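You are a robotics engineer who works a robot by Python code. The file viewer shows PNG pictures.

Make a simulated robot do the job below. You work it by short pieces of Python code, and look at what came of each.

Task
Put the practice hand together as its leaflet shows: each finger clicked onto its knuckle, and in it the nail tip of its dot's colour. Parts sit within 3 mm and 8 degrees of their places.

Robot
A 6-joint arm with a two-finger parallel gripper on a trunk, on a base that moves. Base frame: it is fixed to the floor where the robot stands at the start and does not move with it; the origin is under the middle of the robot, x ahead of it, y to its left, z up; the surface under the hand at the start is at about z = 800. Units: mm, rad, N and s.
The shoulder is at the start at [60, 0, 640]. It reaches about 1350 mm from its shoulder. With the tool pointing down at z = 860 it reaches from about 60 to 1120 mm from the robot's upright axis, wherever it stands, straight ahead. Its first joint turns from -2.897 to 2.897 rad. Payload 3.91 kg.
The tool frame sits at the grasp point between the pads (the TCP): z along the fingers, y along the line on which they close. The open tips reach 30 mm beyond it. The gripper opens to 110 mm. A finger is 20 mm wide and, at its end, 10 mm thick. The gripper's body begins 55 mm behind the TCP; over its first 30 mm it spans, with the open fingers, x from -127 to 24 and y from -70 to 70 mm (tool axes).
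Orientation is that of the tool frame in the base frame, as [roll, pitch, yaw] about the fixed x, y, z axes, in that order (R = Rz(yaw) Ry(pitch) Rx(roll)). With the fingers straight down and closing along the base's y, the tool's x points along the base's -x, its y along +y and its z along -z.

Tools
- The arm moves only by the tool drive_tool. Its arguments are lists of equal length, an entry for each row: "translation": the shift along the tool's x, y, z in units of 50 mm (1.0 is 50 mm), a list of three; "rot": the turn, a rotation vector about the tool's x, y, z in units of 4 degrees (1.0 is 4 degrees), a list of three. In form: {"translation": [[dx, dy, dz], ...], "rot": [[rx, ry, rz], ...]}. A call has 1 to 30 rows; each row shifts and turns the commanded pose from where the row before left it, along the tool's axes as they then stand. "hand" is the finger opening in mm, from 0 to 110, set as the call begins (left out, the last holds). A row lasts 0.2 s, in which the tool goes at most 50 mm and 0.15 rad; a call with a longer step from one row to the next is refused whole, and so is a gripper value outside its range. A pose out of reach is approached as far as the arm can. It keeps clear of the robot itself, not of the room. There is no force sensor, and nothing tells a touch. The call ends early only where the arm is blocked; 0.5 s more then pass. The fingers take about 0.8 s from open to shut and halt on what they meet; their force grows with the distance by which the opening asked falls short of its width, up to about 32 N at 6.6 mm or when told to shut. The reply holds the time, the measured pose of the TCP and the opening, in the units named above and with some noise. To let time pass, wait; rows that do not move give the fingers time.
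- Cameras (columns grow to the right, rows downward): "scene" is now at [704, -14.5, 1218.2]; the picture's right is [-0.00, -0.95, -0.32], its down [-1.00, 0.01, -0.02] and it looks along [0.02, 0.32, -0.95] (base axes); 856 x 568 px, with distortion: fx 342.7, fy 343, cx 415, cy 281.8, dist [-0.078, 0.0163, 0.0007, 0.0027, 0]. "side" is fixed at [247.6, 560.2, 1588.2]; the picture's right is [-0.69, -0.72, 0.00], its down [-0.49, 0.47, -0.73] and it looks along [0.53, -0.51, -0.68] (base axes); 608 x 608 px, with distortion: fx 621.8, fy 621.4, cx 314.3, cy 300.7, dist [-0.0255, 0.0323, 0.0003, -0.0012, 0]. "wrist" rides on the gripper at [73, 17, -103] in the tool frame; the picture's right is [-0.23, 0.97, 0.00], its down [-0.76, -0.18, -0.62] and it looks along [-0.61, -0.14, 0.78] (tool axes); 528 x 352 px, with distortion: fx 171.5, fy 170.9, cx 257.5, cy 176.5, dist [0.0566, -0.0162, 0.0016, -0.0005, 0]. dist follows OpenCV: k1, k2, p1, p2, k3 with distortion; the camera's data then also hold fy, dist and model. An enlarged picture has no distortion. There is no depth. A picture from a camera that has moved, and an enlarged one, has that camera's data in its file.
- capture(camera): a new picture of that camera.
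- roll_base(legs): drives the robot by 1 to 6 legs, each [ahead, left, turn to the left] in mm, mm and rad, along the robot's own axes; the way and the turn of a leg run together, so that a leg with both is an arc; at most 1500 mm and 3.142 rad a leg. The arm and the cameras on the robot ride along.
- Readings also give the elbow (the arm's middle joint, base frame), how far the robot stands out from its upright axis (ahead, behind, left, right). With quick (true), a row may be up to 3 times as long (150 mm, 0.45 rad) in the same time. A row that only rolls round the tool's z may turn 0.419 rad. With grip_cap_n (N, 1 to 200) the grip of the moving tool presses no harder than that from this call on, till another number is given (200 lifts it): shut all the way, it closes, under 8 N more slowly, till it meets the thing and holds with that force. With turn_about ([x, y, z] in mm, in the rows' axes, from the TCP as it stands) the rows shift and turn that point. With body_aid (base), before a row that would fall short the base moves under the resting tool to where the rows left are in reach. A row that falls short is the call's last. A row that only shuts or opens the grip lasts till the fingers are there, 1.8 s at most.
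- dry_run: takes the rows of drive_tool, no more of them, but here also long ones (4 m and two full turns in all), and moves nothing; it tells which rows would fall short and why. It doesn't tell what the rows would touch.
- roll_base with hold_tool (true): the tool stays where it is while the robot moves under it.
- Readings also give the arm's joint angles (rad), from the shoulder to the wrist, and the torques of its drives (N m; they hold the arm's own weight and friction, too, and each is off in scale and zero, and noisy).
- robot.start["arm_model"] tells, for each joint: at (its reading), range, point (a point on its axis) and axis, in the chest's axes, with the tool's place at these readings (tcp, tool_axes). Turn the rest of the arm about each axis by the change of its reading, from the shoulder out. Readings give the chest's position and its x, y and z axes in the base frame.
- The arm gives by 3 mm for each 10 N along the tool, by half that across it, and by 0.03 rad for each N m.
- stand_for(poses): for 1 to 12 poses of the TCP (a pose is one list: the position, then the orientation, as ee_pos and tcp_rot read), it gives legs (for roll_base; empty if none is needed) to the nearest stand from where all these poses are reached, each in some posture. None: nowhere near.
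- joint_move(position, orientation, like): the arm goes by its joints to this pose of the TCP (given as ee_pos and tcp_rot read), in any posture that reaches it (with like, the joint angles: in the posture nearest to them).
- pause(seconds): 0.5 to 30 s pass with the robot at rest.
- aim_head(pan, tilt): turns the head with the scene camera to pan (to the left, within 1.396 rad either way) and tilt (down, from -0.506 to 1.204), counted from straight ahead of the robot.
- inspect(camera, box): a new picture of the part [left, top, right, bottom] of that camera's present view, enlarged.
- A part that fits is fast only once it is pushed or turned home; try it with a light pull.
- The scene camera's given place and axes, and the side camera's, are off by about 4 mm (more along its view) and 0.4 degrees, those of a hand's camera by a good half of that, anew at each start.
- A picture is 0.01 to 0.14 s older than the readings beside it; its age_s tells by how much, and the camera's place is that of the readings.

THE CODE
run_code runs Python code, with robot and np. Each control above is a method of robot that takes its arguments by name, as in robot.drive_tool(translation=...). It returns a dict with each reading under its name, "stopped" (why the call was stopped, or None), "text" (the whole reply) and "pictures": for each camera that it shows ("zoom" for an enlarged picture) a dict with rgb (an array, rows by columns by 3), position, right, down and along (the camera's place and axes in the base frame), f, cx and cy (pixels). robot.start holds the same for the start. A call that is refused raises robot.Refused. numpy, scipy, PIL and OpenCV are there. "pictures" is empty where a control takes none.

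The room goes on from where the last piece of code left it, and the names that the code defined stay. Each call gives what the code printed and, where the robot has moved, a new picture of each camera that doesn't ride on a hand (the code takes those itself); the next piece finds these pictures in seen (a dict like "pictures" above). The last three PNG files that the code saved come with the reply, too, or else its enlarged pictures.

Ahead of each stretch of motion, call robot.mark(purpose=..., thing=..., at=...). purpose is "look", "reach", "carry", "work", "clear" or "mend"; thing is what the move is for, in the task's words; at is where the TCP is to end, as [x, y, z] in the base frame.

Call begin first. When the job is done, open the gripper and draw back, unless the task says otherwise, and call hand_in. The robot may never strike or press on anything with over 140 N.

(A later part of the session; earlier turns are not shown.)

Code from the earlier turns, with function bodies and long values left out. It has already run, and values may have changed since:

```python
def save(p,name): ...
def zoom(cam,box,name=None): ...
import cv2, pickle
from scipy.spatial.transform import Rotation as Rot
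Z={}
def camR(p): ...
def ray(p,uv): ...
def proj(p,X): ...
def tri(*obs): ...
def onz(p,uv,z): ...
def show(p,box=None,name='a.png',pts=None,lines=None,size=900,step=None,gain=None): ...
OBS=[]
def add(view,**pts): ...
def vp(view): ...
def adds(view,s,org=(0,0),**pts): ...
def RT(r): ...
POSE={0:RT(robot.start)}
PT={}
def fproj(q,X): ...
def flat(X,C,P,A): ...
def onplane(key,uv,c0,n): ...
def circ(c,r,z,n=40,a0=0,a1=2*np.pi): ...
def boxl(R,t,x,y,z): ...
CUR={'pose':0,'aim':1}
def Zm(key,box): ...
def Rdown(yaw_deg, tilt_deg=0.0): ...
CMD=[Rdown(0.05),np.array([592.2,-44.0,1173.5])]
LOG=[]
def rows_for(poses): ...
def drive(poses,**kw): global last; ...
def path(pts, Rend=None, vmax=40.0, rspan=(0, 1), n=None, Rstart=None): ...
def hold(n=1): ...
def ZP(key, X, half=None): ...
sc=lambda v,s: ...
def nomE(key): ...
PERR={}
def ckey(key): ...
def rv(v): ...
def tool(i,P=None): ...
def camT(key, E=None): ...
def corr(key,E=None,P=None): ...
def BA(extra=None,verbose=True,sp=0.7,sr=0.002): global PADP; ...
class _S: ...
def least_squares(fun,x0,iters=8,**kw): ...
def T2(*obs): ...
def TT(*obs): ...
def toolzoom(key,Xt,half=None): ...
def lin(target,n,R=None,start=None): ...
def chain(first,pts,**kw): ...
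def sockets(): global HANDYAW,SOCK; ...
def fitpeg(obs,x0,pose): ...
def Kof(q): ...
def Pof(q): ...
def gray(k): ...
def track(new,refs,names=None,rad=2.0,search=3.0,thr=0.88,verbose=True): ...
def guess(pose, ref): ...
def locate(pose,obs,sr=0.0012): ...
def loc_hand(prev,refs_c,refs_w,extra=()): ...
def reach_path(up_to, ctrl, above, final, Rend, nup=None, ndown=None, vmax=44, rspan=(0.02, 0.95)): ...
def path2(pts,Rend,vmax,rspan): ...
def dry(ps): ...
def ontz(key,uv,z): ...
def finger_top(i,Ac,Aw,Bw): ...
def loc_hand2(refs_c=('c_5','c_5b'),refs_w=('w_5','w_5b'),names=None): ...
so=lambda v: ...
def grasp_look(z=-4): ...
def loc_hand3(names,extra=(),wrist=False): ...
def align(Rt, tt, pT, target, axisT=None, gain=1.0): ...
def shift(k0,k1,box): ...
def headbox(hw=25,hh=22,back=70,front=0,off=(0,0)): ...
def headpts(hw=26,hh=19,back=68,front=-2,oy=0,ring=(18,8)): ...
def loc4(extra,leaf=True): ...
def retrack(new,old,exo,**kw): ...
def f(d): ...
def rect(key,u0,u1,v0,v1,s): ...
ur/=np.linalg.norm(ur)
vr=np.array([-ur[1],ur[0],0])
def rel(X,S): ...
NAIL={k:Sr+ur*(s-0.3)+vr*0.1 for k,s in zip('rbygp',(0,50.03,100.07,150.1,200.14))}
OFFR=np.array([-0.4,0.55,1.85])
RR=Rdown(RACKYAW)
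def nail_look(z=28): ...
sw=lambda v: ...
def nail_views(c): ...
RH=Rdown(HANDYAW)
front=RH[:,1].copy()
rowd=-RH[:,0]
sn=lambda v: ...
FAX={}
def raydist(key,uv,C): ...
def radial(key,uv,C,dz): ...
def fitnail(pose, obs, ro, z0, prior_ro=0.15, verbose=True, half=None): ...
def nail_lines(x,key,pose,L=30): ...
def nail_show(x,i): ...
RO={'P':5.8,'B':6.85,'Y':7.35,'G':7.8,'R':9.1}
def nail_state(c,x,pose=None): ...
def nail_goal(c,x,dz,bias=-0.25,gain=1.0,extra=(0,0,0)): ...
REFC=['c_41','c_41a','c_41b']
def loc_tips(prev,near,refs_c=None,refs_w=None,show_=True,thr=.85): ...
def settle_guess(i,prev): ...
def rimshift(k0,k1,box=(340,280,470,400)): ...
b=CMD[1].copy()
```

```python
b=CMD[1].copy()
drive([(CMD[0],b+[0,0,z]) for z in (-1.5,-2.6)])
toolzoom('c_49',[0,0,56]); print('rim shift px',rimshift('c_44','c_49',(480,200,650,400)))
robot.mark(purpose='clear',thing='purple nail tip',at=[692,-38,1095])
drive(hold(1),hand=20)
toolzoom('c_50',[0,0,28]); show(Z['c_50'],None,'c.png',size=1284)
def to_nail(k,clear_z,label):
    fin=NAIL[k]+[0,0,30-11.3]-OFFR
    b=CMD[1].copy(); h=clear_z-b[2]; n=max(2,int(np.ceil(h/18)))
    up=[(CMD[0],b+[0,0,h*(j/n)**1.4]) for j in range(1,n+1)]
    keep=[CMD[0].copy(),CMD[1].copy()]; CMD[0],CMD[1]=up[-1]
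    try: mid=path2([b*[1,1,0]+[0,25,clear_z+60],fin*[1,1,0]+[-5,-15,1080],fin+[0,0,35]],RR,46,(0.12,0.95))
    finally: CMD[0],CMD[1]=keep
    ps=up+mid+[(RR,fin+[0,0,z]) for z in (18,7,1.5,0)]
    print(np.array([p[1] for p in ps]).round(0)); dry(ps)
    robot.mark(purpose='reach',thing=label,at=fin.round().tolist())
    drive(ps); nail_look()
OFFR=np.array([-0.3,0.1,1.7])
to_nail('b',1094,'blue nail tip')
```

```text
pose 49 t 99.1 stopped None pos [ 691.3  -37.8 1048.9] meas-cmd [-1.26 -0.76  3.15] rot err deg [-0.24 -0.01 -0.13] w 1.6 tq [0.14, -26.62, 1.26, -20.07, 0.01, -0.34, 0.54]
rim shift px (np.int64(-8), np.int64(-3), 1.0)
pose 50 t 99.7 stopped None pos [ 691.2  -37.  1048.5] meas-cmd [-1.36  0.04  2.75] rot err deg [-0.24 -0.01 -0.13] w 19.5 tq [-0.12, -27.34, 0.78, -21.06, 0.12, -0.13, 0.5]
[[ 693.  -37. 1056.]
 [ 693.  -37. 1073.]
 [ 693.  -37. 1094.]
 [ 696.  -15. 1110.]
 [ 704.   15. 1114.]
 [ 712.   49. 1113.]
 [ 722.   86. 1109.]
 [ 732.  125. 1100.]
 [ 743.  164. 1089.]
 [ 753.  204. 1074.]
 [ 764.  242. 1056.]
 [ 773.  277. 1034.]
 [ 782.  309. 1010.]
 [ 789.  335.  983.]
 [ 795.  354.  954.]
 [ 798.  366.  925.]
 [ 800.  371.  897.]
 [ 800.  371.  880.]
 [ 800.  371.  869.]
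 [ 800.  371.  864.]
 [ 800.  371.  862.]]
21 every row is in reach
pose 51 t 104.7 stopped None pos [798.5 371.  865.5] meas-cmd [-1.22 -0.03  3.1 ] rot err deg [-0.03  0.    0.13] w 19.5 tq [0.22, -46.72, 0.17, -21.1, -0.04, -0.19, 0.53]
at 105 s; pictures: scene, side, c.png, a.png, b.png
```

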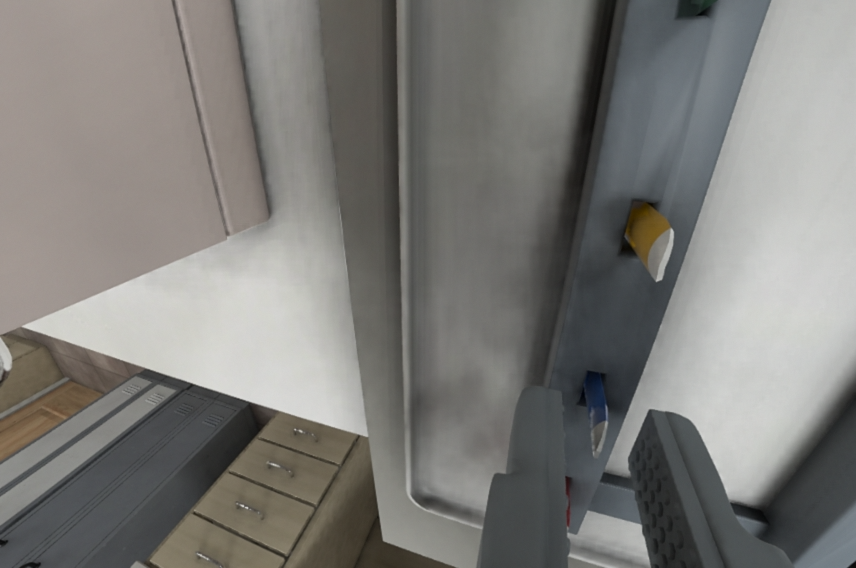

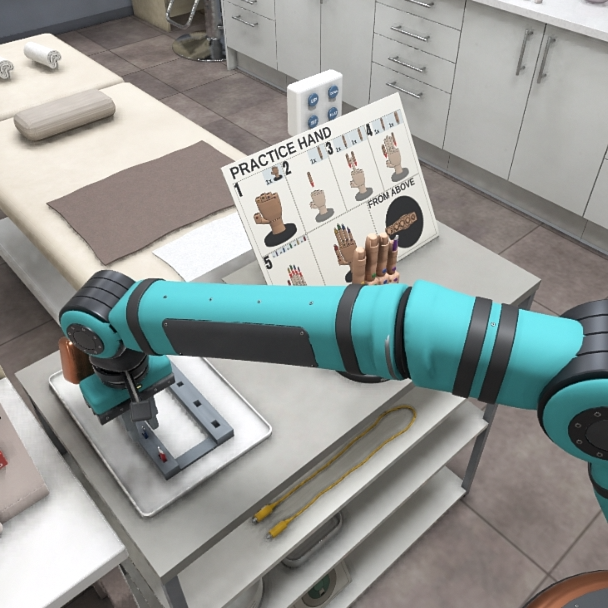

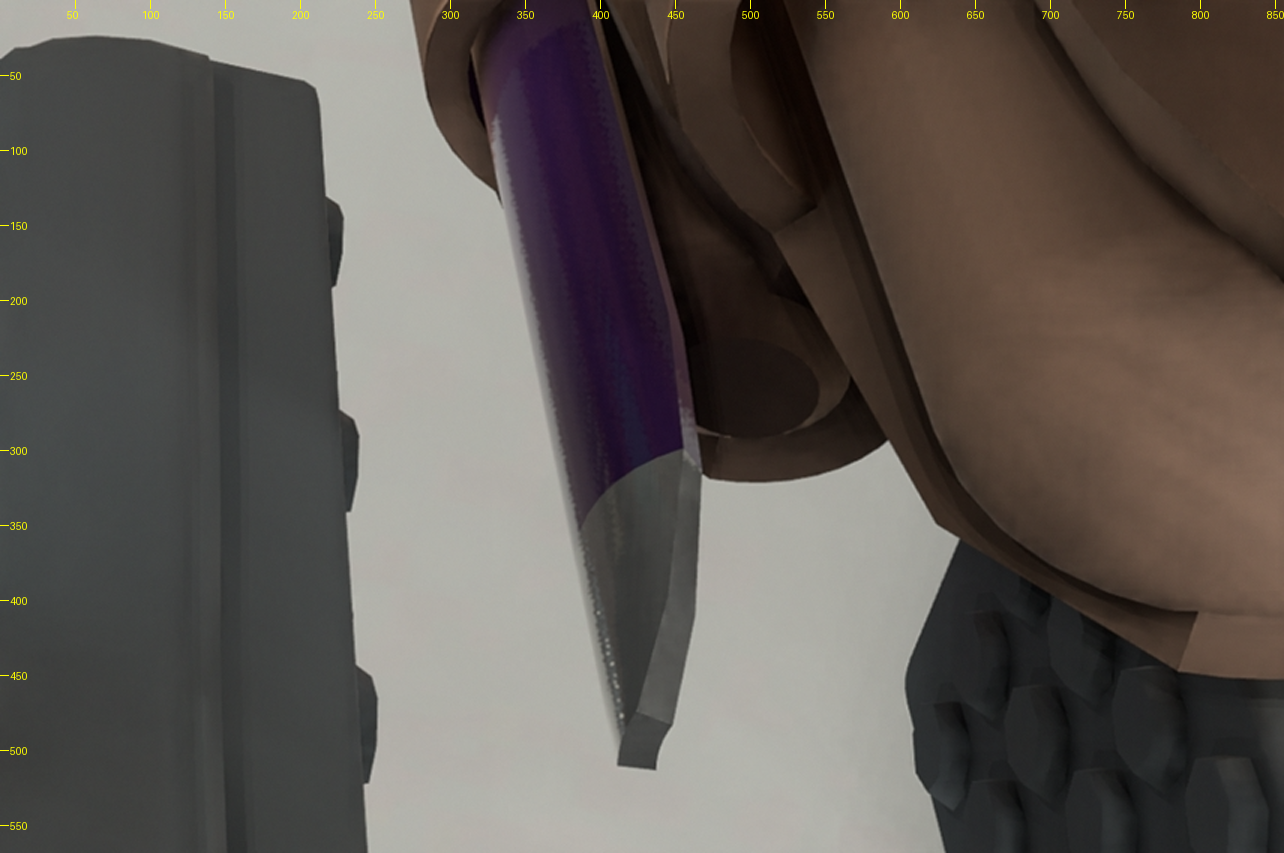

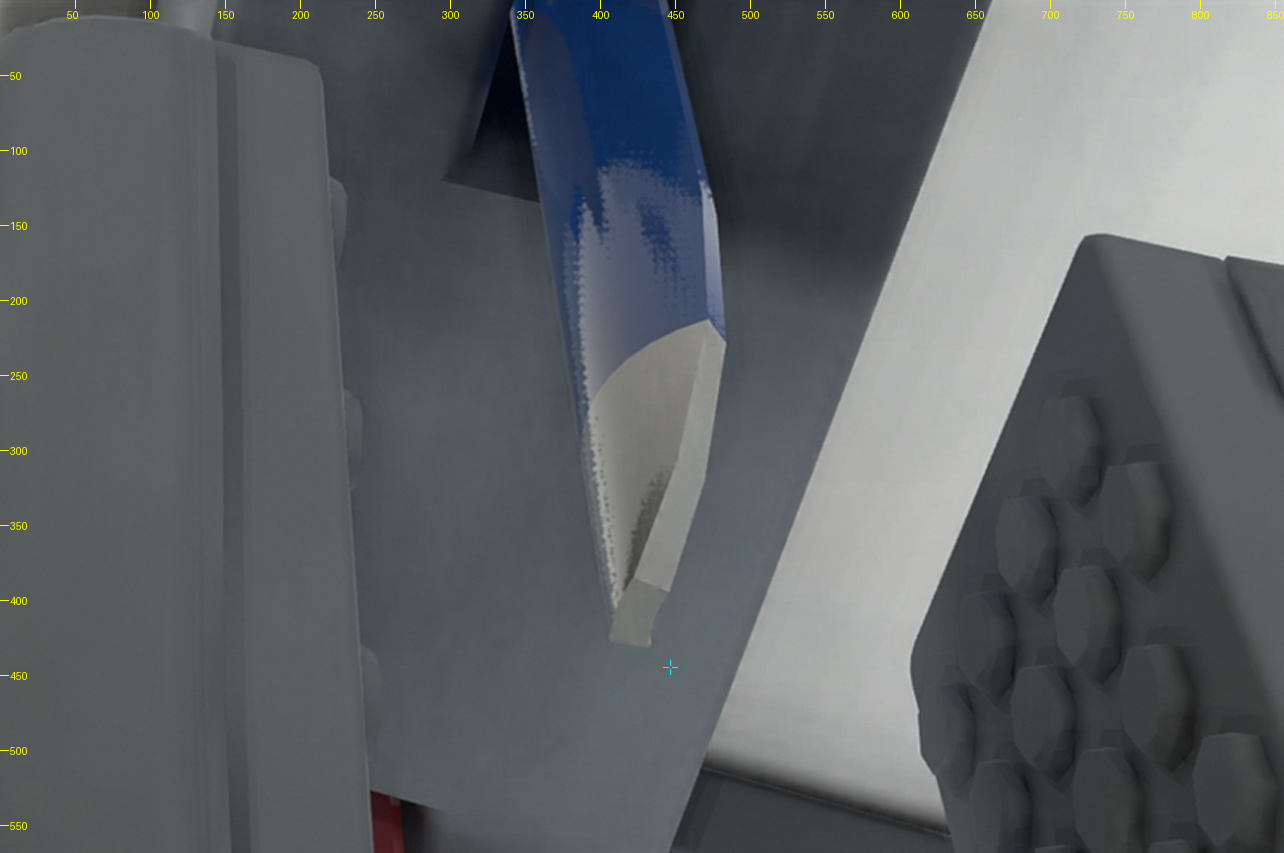

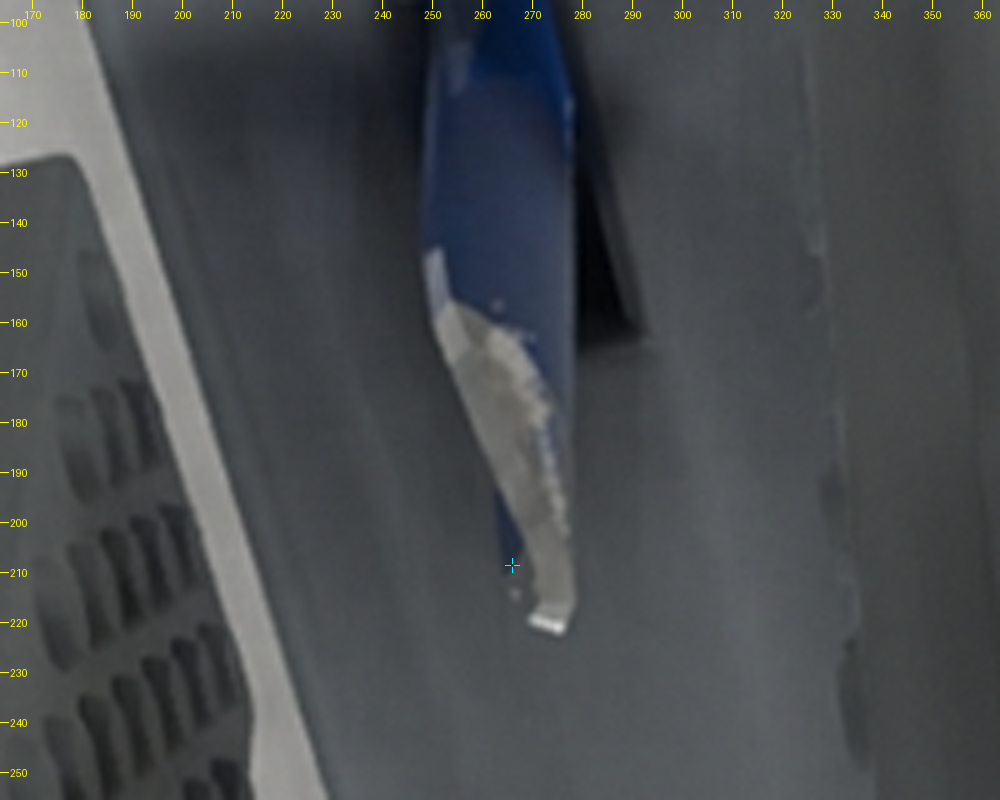

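```python
def nail_top(i,ci,co,wi,wo):
    a=TT(('c_%d'%i,sc(ci,1.5)),('w_%d'%i,sw(wi))); b=TT(('c_%d'%i,sc(co,1.5)),('w_%d'%i,sw(wo))); print(a,b); return b[0]
nail_top(51,(670,592),(635,578),(532,609),(573,612))
ZP('s_51',FAX['P']+[0,0,0],45)
q=corr('s_51'); show(Z['s_51'],(200,200,420,420),'c.png',size=880,pts=proj(q,[FAX['P']+front*5.5+[0,0,z] for z in (15,8,-13)]))
```

```text
(array([-1.97,  0.19, 19.57]), [0.12, 0.12]) (array([-2.29,  1.25, 19.46]), [0.06, 0.06])
at 105 s; pictures: c.png
```

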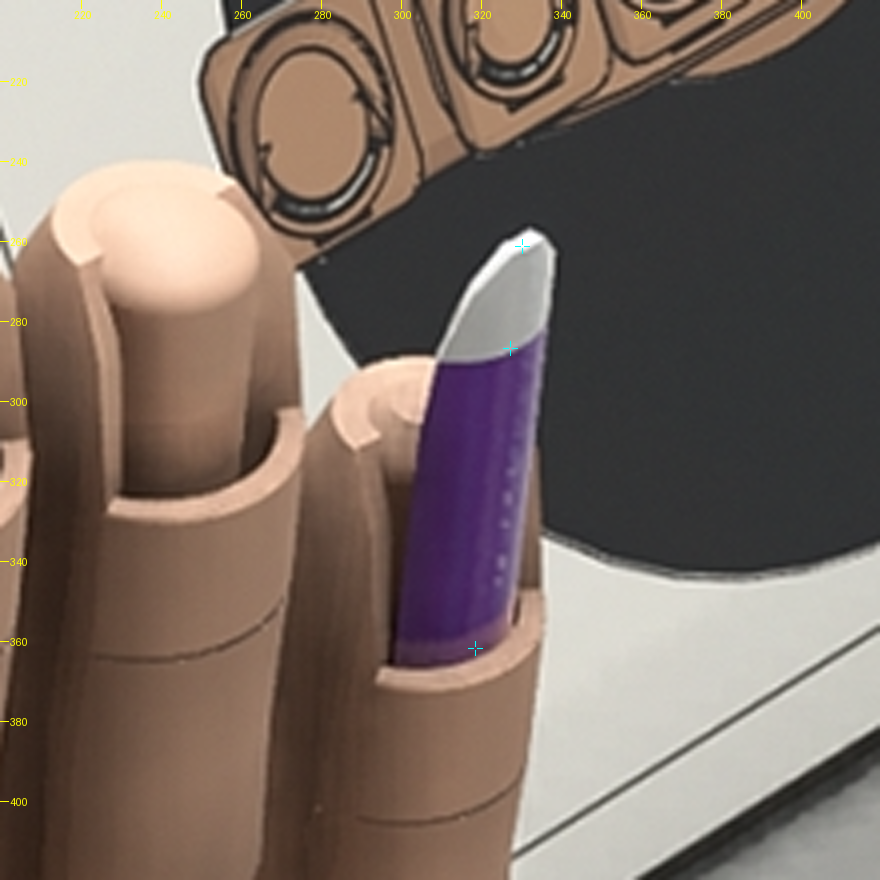

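```python
drive([(CMD[0],CMD[1]-vr*0.3+ur*.4+[0,0,-1.3])])
drive(hold(1),hand=0)
OFFH=np.array([-0.9,-0.2,3.0])
XN0=np.array([0,2.6,56.0])   # expected apex of the nail's end in the tool frame
def carry_nail(c,label,over_z,ctrl_z,dy=-1,apex=XN0,lean=2.5):
    Rg=rv(np.radians(lean)*RH[:,0])@RH
    fin=FAX[c]+front*RO[c]+[0,0,4.0]-Rg@apex-OFFH; print(fin)
    ps=reach_path(CMD[1][2]+26,[CMD[1]*[1,1,0]+[-5,-10,1080],fin*[1,1,0]+[0,20,ctrl_z]],np.r_[fin[0],fin[1]+dy,over_z],fin,Rg,nup=3,ndown=4,vmax=46,rspan=(0.12,0.92))
    print(np.array([p[1] for p in ps]).round(0),np.degrees(Rot.from_matrix(Rg@RH.T).as_rotvec())); dry(ps)
    robot.mark(purpose='carry',thing=label,at=(fin+[0,0,-25]).round().tolist())
    drive(ps); i=CUR['pose']; PERR[i]=np.r_[CMD[1]+OFFH-POSE[i][1],0,0,0]
    nail_views(c)
carry_nail('B','blue nail tip',1128,1195)
```

```text
pose 52 t 105.3 stopped None pos [800.  370.9 863.8] meas-cmd [-0.1   0.19  2.7 ] rot err deg [-0.03  0.    0.13] w 19.5 tq [0.38, -47.2, 1.02, -20.52, -0.01, -0.23, 0.54]
pose 53 t 105.9 stopped None pos [799.9 370.8 864. ] meas-cmd [-0.2   0.09  2.9 ] rot err deg [-0.14  0.12  0.13] w 1.9 tq [-0.02, -46.68, 0.8, -21.0, -0.15, -0.22, 0.53]
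[ 692.96  -14.02 1098.78]
[[ 800.  371.  867.]
 [ 800.  371.  876.]
 [ 800.  371.  887.]
 [ 799.  367.  915.]
 [ 796.  357.  945.]
 [ 790.  340.  976.]
 [ 784.  317. 1007.]
 [ 775.  289. 1035.]
 [ 766.  256. 1061.]
 [ 756.  220. 1084.]
 [ 745.  183. 1104.]
 [ 734.  145. 1121.]
 [ 724.  107. 1134.]
 [ 714.   71. 1143.]
 [ 705.   37. 1147.]
 [ 697.    6. 1144.]
 [ 693.  -15. 1128.]
 [ 693.  -15. 1118.]
 [ 693.  -14. 1109.]
 [ 693.  -14. 1102.]
 [ 693.  -14. 1099.]] [-0.19 -2.49 -0.  ]
21 every row is in reach
pose 54 t 111.2 stopped None pos [ 692.5  -15.4 1102. ] meas-cmd [-0.46 -1.38  3.22] rot err deg [-0.21  0.19 -0.32] w 1.9 tq [-0.79, -26.59, 0.24, -21.09, 0.11, -0.22, 0.52]
at 111 s; pictures: scene, side, a.png, b.png, c.png
```

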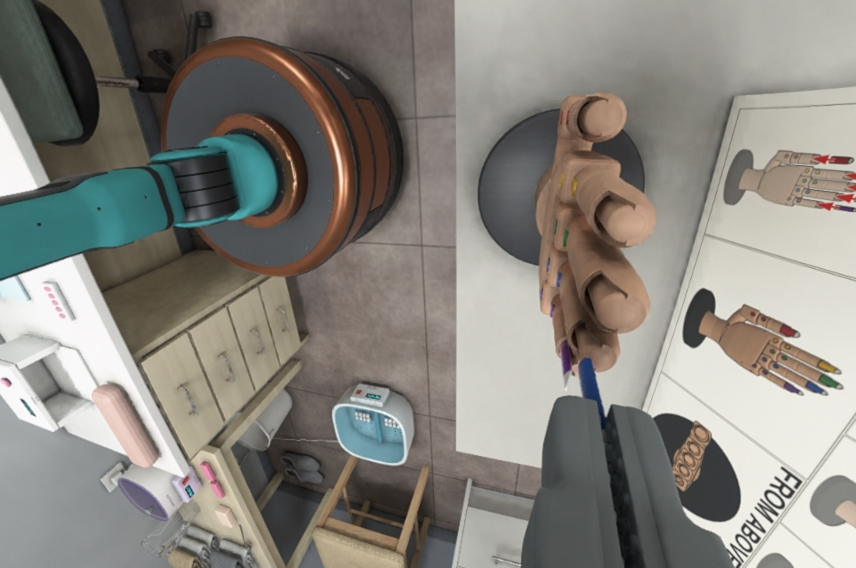

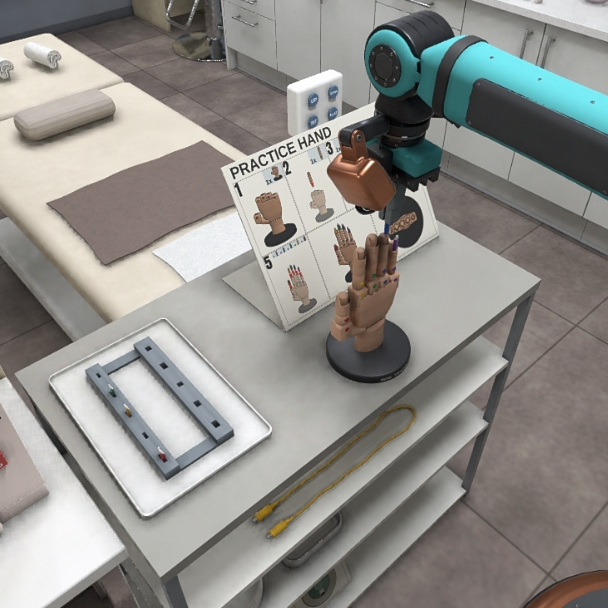

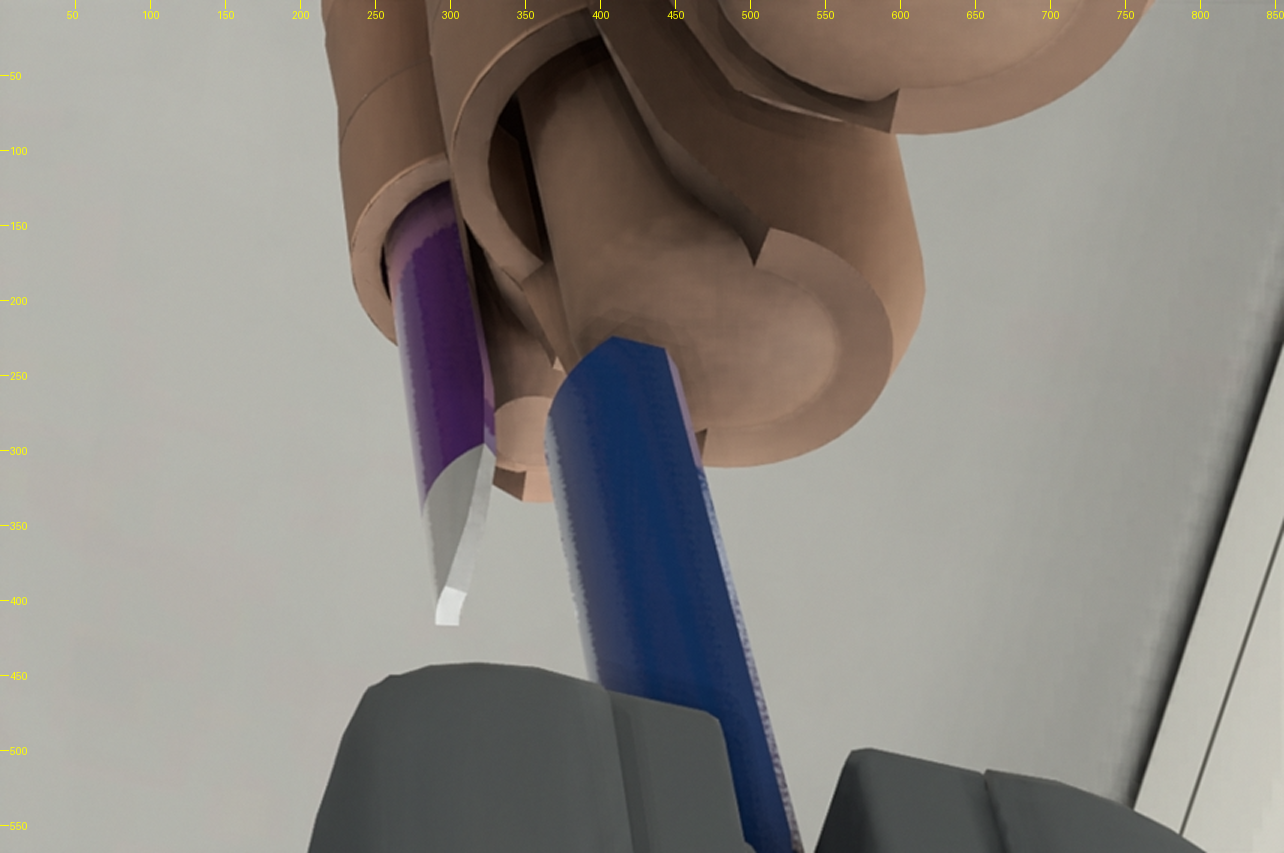

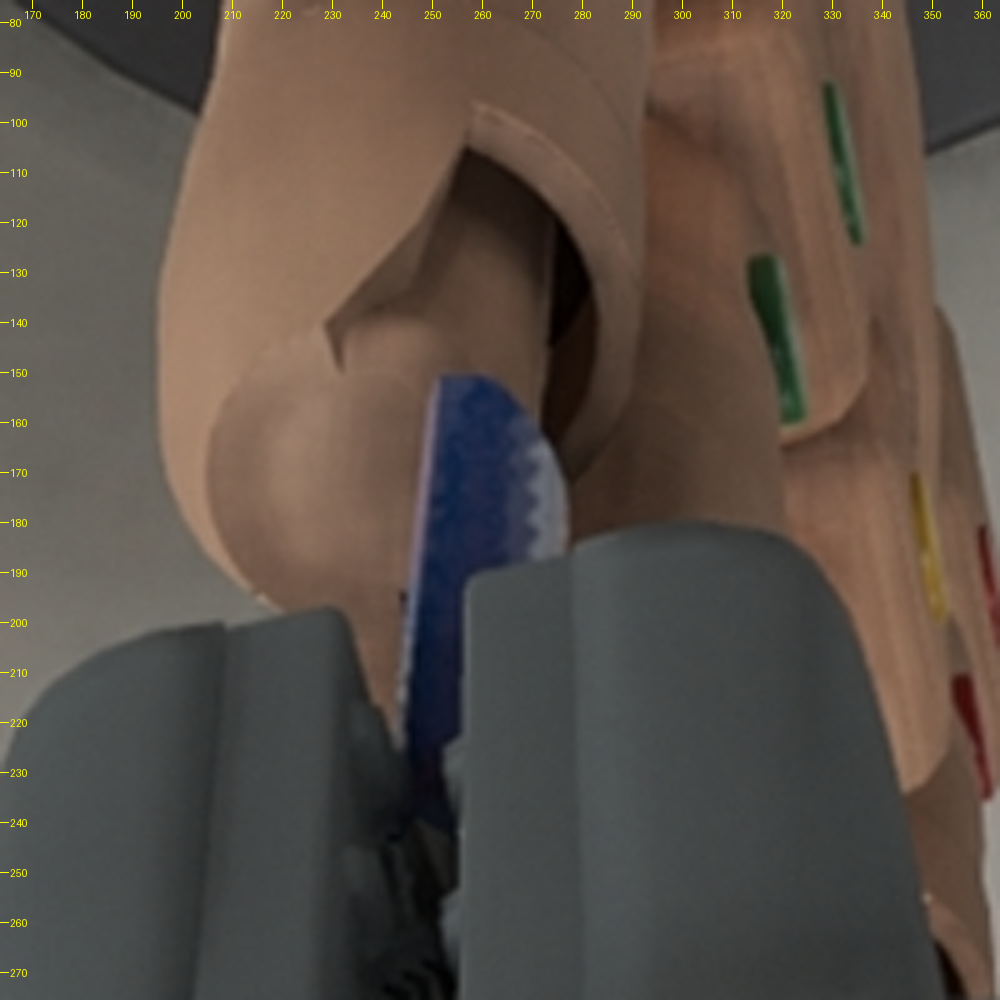

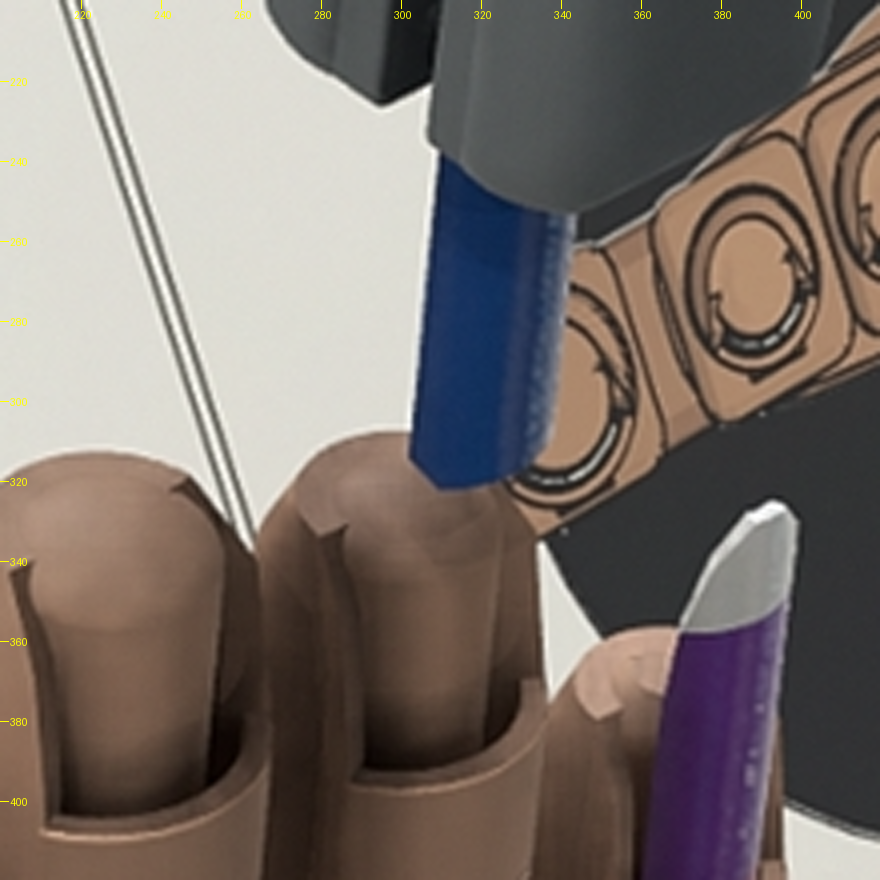

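```python
show(Z['c_54'],None,'a.png',size=1284); show(Z['w_54'],(164,76,364,276),'b.png',size=1000); show(Z['s_54'],(200,200,420,420),'c.png',size=880)
print({k:np.round(v,1) for k,v in PT.items() if k[0] in 'tb'})
```

```text
{'bBAi': array([ 695.5,   -8.7, 1028.4]), 'bBAo': array([ 694.8,   -7.4, 1028.3]), 'bGAi': array([ 696.6,   14.8, 1037.4]), 'bGAo': array([ 696.1,   16.4, 1037.3]), 'bGBi': array([ 695.6,    1.3, 1037.2]), 'bGBo': array([ 694.7,    0.3, 1037.5]), 'bPBi': array([ 693.4,  -42.8, 1004.4]), 'bPBo': array([ 692.5,  -44.1, 1004.3]), 'bYAi': array([ 698.7,   37.5, 1024.5]), 'bYAo': array([ 698.2,   38.8, 1024.2]), 'bYBi': array([ 697.2,   24.9, 1025.8]), 'bYBo': array([ 696.7,   23.5, 1024.9]), 'tBAi': array([ 699.5,  -11. , 1041.3]), 'tBAo': array([ 699.5,   -8.8, 1041.7]), 'tBBi': array([ 698.6,  -18.7, 1041.9]), 'tBBo': array([ 698.7,  -20.6, 1041.9]), 'tGAi': array([ 701.4,   12.5, 1050.3]), 'tGAo': array([ 701.7,   14.4, 1050.3]), 'tGBi': array([ 700.6,    3. , 1050.3]), 'tGBo': array([ 700.7,    1.2, 1050.3]), 'tPAi': array([ 697.5,  -34.5, 1017.6]), 'tPAo': array([ 697.9,  -32.6, 1017.4]), 'tPBi': array([ 697.1,  -41.3, 1017.2]), 'tPBo': array([ 697.1,  -43. , 1017.3]), 'tPc': array([ 697.1,  -37.9, 1018.4]), 'tRAi': array([705.7,  66.1, 967.4]), 'tRAo': array([705.9,  67.8, 967.5]), 'tRBi': array([704.6,  54.3, 967.6]), 'tRBo': array([704.7,  52.6, 967.3]), 'tYAi': array([ 703.2,   35.1, 1037.2]), 'tYAo': array([ 703.4,   37. , 1037.4]), 'tYBi': array([ 702.4,   26.3, 1037.4]), 'tYBo': array([ 702.5,   24.3, 1037.2])}
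at 111 s; pictures: a.png, b.png, c.png
```

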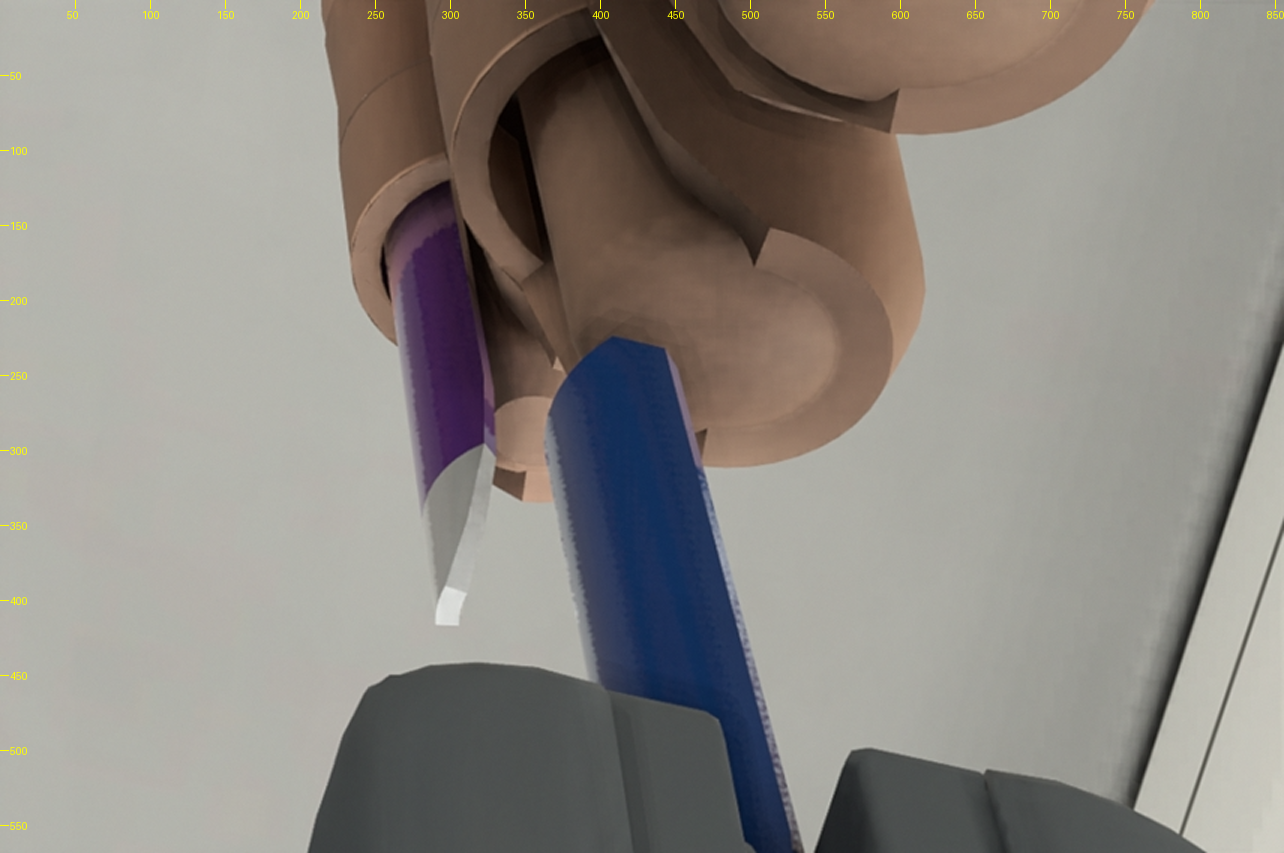

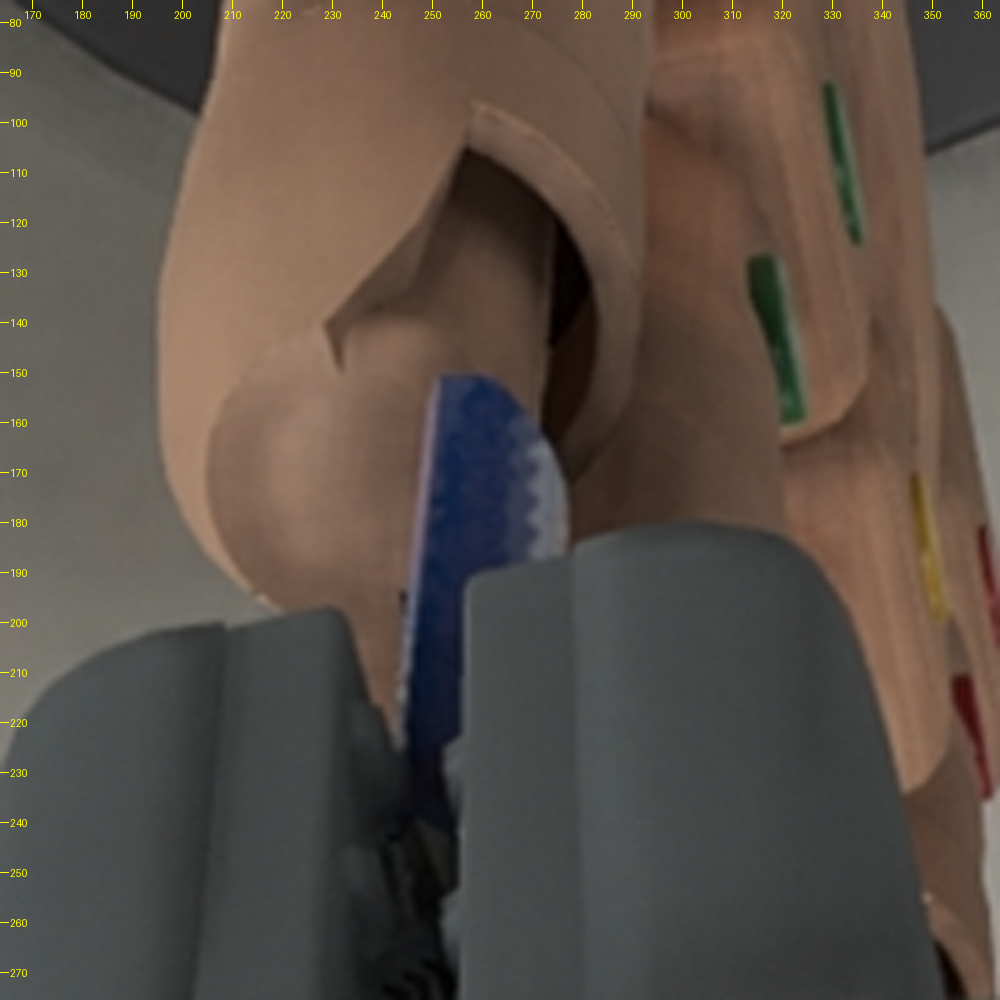

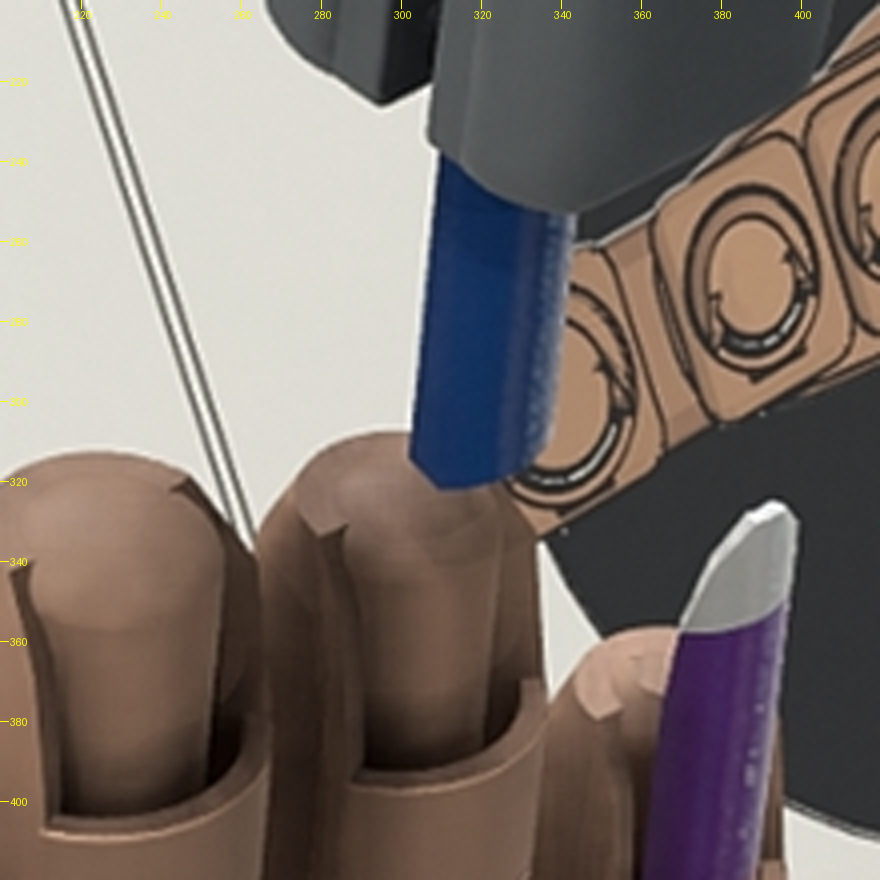

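```python
ob=[(n,'c_54',sc(p,1.5)) for n,p in dict(tBAo=(770,228),tBAi=(754,267),tBBi=(707,428),bBAo=(587,8),bBAi=(601,37),tGBi=(899,88),tGBo=(890,133),tPBi=(526,471),tPBo=(523,501)).items()]
ob+=[('tBBo','w_54',sn((324,321))),('tBBi','w_54',sn((343,373)))]
R,t=locate(54,ob)
for n,v,uv in ob: print(n,v,(proj(corr(v),PT[n])-uv).round(1))
for nm,a,b in [('bBBi',(543,264),(466,147)),('bBBo',(522,281),(472,103))]:
    print(nm,T2(('c_54',sc(a,1.5)),('w_54',sn(b))))
for n,p in dict(tBAo=(323,536),tBAi=(347,524),bBAo=(350,782)).items(): print(n,(proj(corr('s_54'),PT[n])-so(p)).round(1))
nobs=[('ctop','c_54',sc((664,348),1.5),-1),('cbot','c_54',sc((613,337),1.5),-1),('edge','c_54',sc((793,850),1.5),-1),('edge','c_54',sc((728,600),1.5),-1),('sil','c_54',sc((546,445),1.5),0),('sil','c_54',sc((597,683),1.5),0),('arc','c_54',sc((568,374),1.5),0),
('ctop','w_54',sn((441,376)),1),('cbot','w_54',sn((484,375)),1),('edge','w_54',sn((404,725)),1),('sil','w_54',sn((569,510)),0),('sil','w_54',sn((569,550)),0),('arc','w_54',sn((530,410)),0),
('cbot','s_54',so((440,489)),-1),('edge','s_54',so((440,160)),-1),('edge','s_54',so((411,450)),-1),('arc','s_54',so((490,484)),0),('sil','s_54',so((553,440)),0),('sil','s_54',so((575,220)),0)]
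xn=fitnail(54,nobs,RO['B'],56); nail_state('B',xn); nail_show(xn,54)
```

```text
located 54 [ 692.3   -14.55 1102.7 ] true-cmd [-0.66 -0.53  3.91] [-0.15  0.17 -0.32] n 11 res 0.76 3.05
tBAo c_54 [-3.7 -2. ]
tBAi c_54 [ 0.1 -0.7]
tBBi c_54 [-0.9  1.2]
bBAo c_54 [1.1 0.8]
bBAi c_54 [ 0.1 -0.2]
tGBi c_54 [-0.1  1.5]
tGBo c_54 [0.8 0.8]
tPBi c_54 [ 0.4 -0.2]
tPBo c_54 [ 0.2 -1.3]
tBBo w_54 [0.1 0.3]
tBBi w_54 [ 0.1 -0.1]
bBBi (array([ 694.33,  -20.3 , 1029.1 ]), [0.04, 0.04])
bBBo (array([ 693.67,  -21.61, 1028.7 ]), [0.06, 0.06])
tBAo [-0.4  0.5]
tBAi [0.4 0.6]
bBAo [0.1 0.8]
nail origin [ 0.24 -4.17 55.82] rot deg [-2.1   0.14 -0.86] ro,al,al2,ch [6.81 0.92 0.67 2.02] 
 sd [0.06 0.15 0.11] [0.17 0.37 0.4 ] [0.14 0.02 0.02 0.13] 
 res [ 1.  -0.4 -0.8  0.3  0.8  0.   0.5  0.1  0.2 -1.9  0.9 -0.3 -0.2 -0.2  1.   0.1  0.4 -0.3  0.3  1.1  1.2 -0.1  0.4  0.4  0.5  0.3  0.6  1.   0.8
 -0.3 -0.1  0.1  0.   0.1 -0.4 -0.4 -0.1]
 apex at end [ 0.34  2.64 55.57] apex at grip [ 0.26  1.58 26.77]
nail end: along row -0.81  front -0.05  above tip 5.34 | rot (hand axes) deg [ 0.23  0.32 -0.54]
at 111 s; pictures: a.png, b.png, c.png
```

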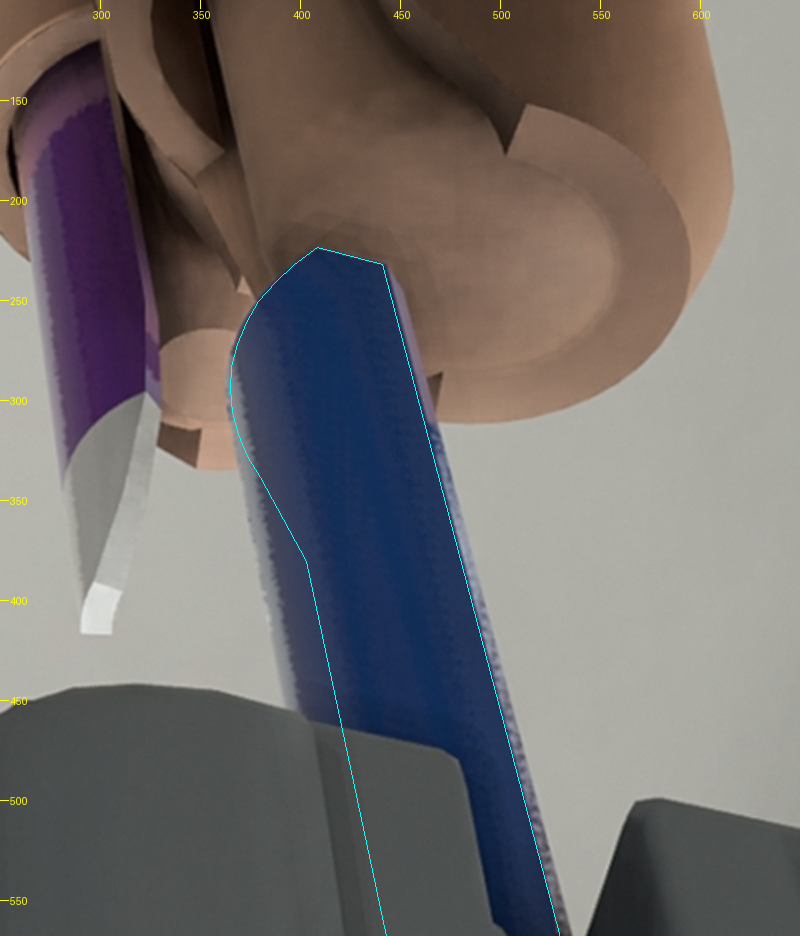

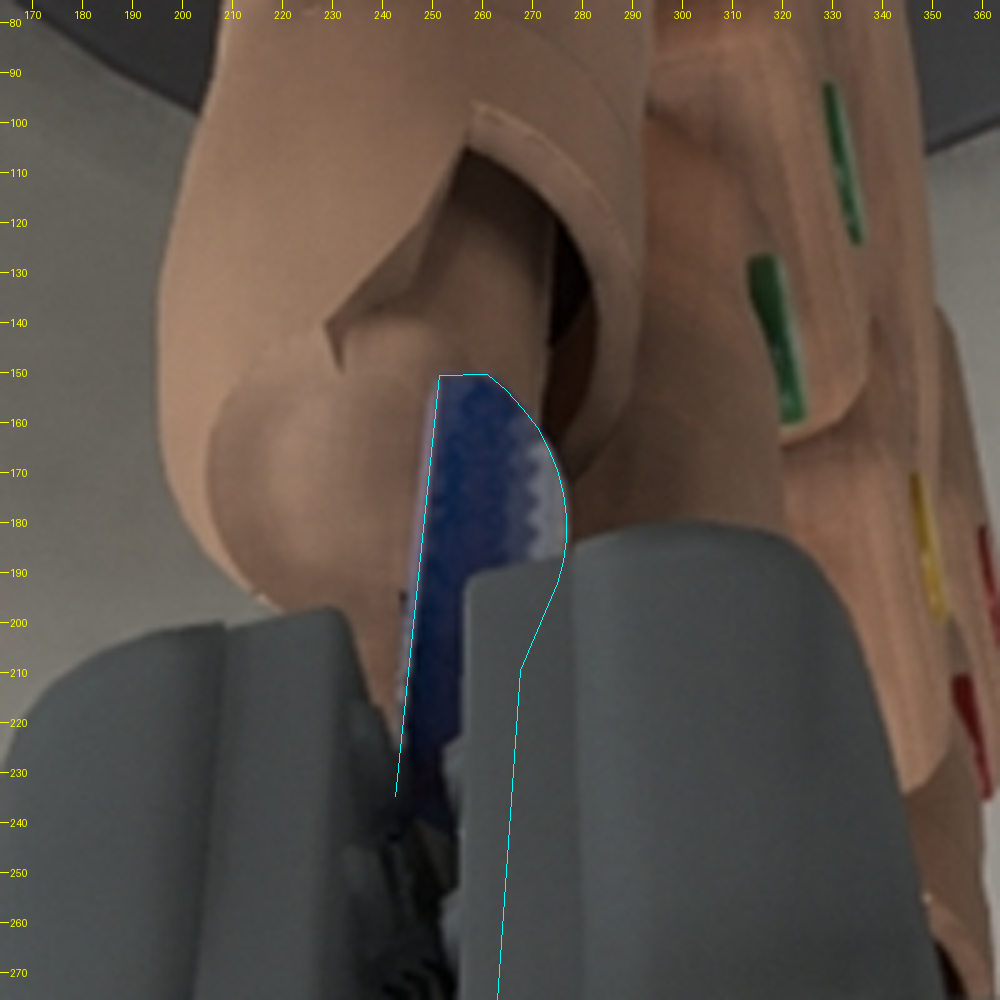

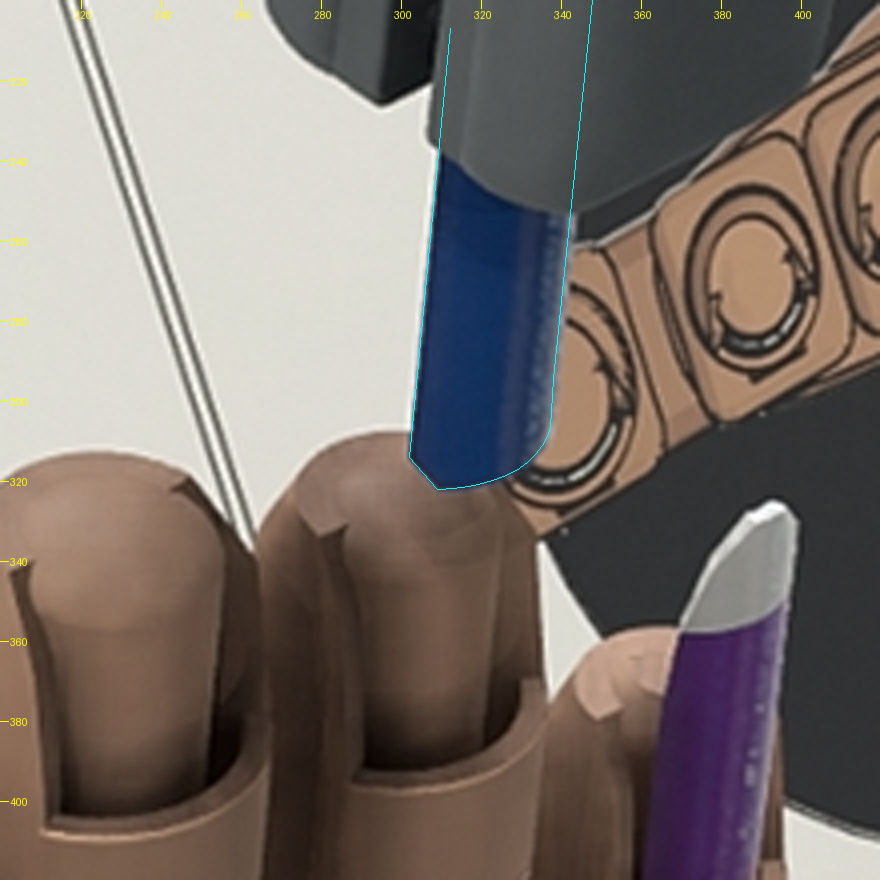

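```python
for l in LOG:
    if l[0]>=41 and l[0] in PERR:
        R,t=tool(l[0]); print(l[0],l[2].round(2),(t-l[2]).round(2),np.degrees(Rot.from_matrix(R@l[1].T).as_rotvec()).round(2))
PT['bBBi']=np.array([694.33,-20.3,1029.1]); PT['bBBo']=np.array([693.67,-21.61,1028.7])
for n,v,uv in ob: add(v,**{n:uv})
add('c_54',bBBi=sc((543,264),1.5),bBBo=sc((522,281),1.5)); add('w_54',bBBi=sn((466,147)),bBBo=sn((472,103)))
PT['tBAo']=PT['tBAo']
# tBAo: keep consistent with this view
OBS[:]=[o for o in OBS if not(o[0]=='tBAo' and o[1]=='c_54')]
for n in ['bBAi','bBAo','bBBi','bBBo','tBAi','tBAo','tBBi','tBBo']:
    e=PT[n]-FAX['B']; print(n,round(e@rowd,2),round(e@front,2),round(e[2],2),round(np.hypot(e@rowd,e@front),2))
```

```text
41 [ 693.45  -38.02 1077.69] [-0.86 -0.64  3.27] [-0.04  0.04 -0.23]
42 [ 692.51  -37.09 1071.65] [-1.02  0.34  3.02] [-0.23  0.04 -0.15]
43 [ 692.56  -37.04 1058.85] [-0.94  0.31  3.56] [-0.27  0.04 -0.12]
44 [ 692.56  -37.04 1044.35] [-1.22  0.25  6.05] [-0.29 -0.12 -0.15]
54 [ 692.96  -14.02 1098.78] [-0.66 -0.53  3.91] [-0.15  0.17 -0.32]
bBAi 5.79 3.73 -13.35 6.88
bBAo 7.04 4.46 -13.39 8.33
bBBi -5.89 3.96 -12.62 7.1
bBBo -7.25 4.52 -13.02 8.54
tBAi 3.8 -0.47 -0.37 3.83
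tBAo 6.0 -0.31 -0.0 6.01
tBBi -3.98 -0.21 0.21 3.99
tBBo -5.82 -0.4 0.16 5.84
at 111 s; pictures: none, as the robot has not moved
```

```python
Rn,tn=nail_goal('B',xn,0.0,extra=(0,-0.9,0.5))
robot.mark(purpose='carry',thing='blue nail tip',at=(tn+[0,0,-21]).round().tolist())
drive(lin(tn,3,Rn))
ob=loc_tips(54,[FAX['B']],['c_54']+REFC,['w_54'])
nail_state('B',xn); i=CUR['pose']; ZP('s_%d'%i,FAX['B']+[0,0,5],45); nail_show(xn,i)
```

```text
nail end: along row -0.81  front -0.05  above tip 5.34 | rot (hand axes) deg [ 0.23  0.32 -0.54]
turn [ 0.34  0.21 -0.54] shift [ 0.46  0.46 -5.34]
pose 55 t 112.2 stopped None pos [ 693.2  -15.5 1097.4] meas-cmd [-0.22 -1.05  3.45] rot err deg [-0.08  0.18  0.17] w 1.9 tq [-0.04, -28.24, 0.82, -19.98, 0.22, -0.23, 0.48]
located 55 [ 692.68  -13.71 1098.07] true-cmd [-0.74  0.74  4.12] [-0.11  0.12  0.22] n 31 res 0.71 25.77
located 55 [ 692.7   -13.73 1098.06] true-cmd [-0.72  0.72  4.11] [-0.09  0.13  0.22] n 29 res 0.65 9.42
[('tPBi', 'c'), ('tPBo', 'c'), ('bPBo', 'c'), ('tBAi', 'c'), ('tGBi', 'c'), ('bBAi', 'c'), ('bBAo', 'c'), ('tGBo', 'c'), ('bBBi', 'c'), ('bBBo', 'c'), ('tPBi', 'c'), ('tPBo', 'c'), ('bPBo', 'c'), ('tBAi', 'c'), ('tGBi', 'c'), ('bGBo', 'c'), ('bBAi', 'c'), ('tBBi', 'c'), ('bBAo', 'c'), ('tGBo', 'c'), ('bBBi', 'c'), ('bBBo', 'c'), ('tBBo', 'w'), ('tBBi', 'w'), ('bBBi', 'w'), ('bBBo', 'w'), ('L1', 'w'), ('L2', 'w'), ('L5', 'w')]
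nail end: along row 0.40  front -0.20  above tip 0.70 | rot (hand axes) deg [ 0.04 -0.06 -0.53]
at 112 s; pictures: scene, side, a.png, b.png, c.png
```

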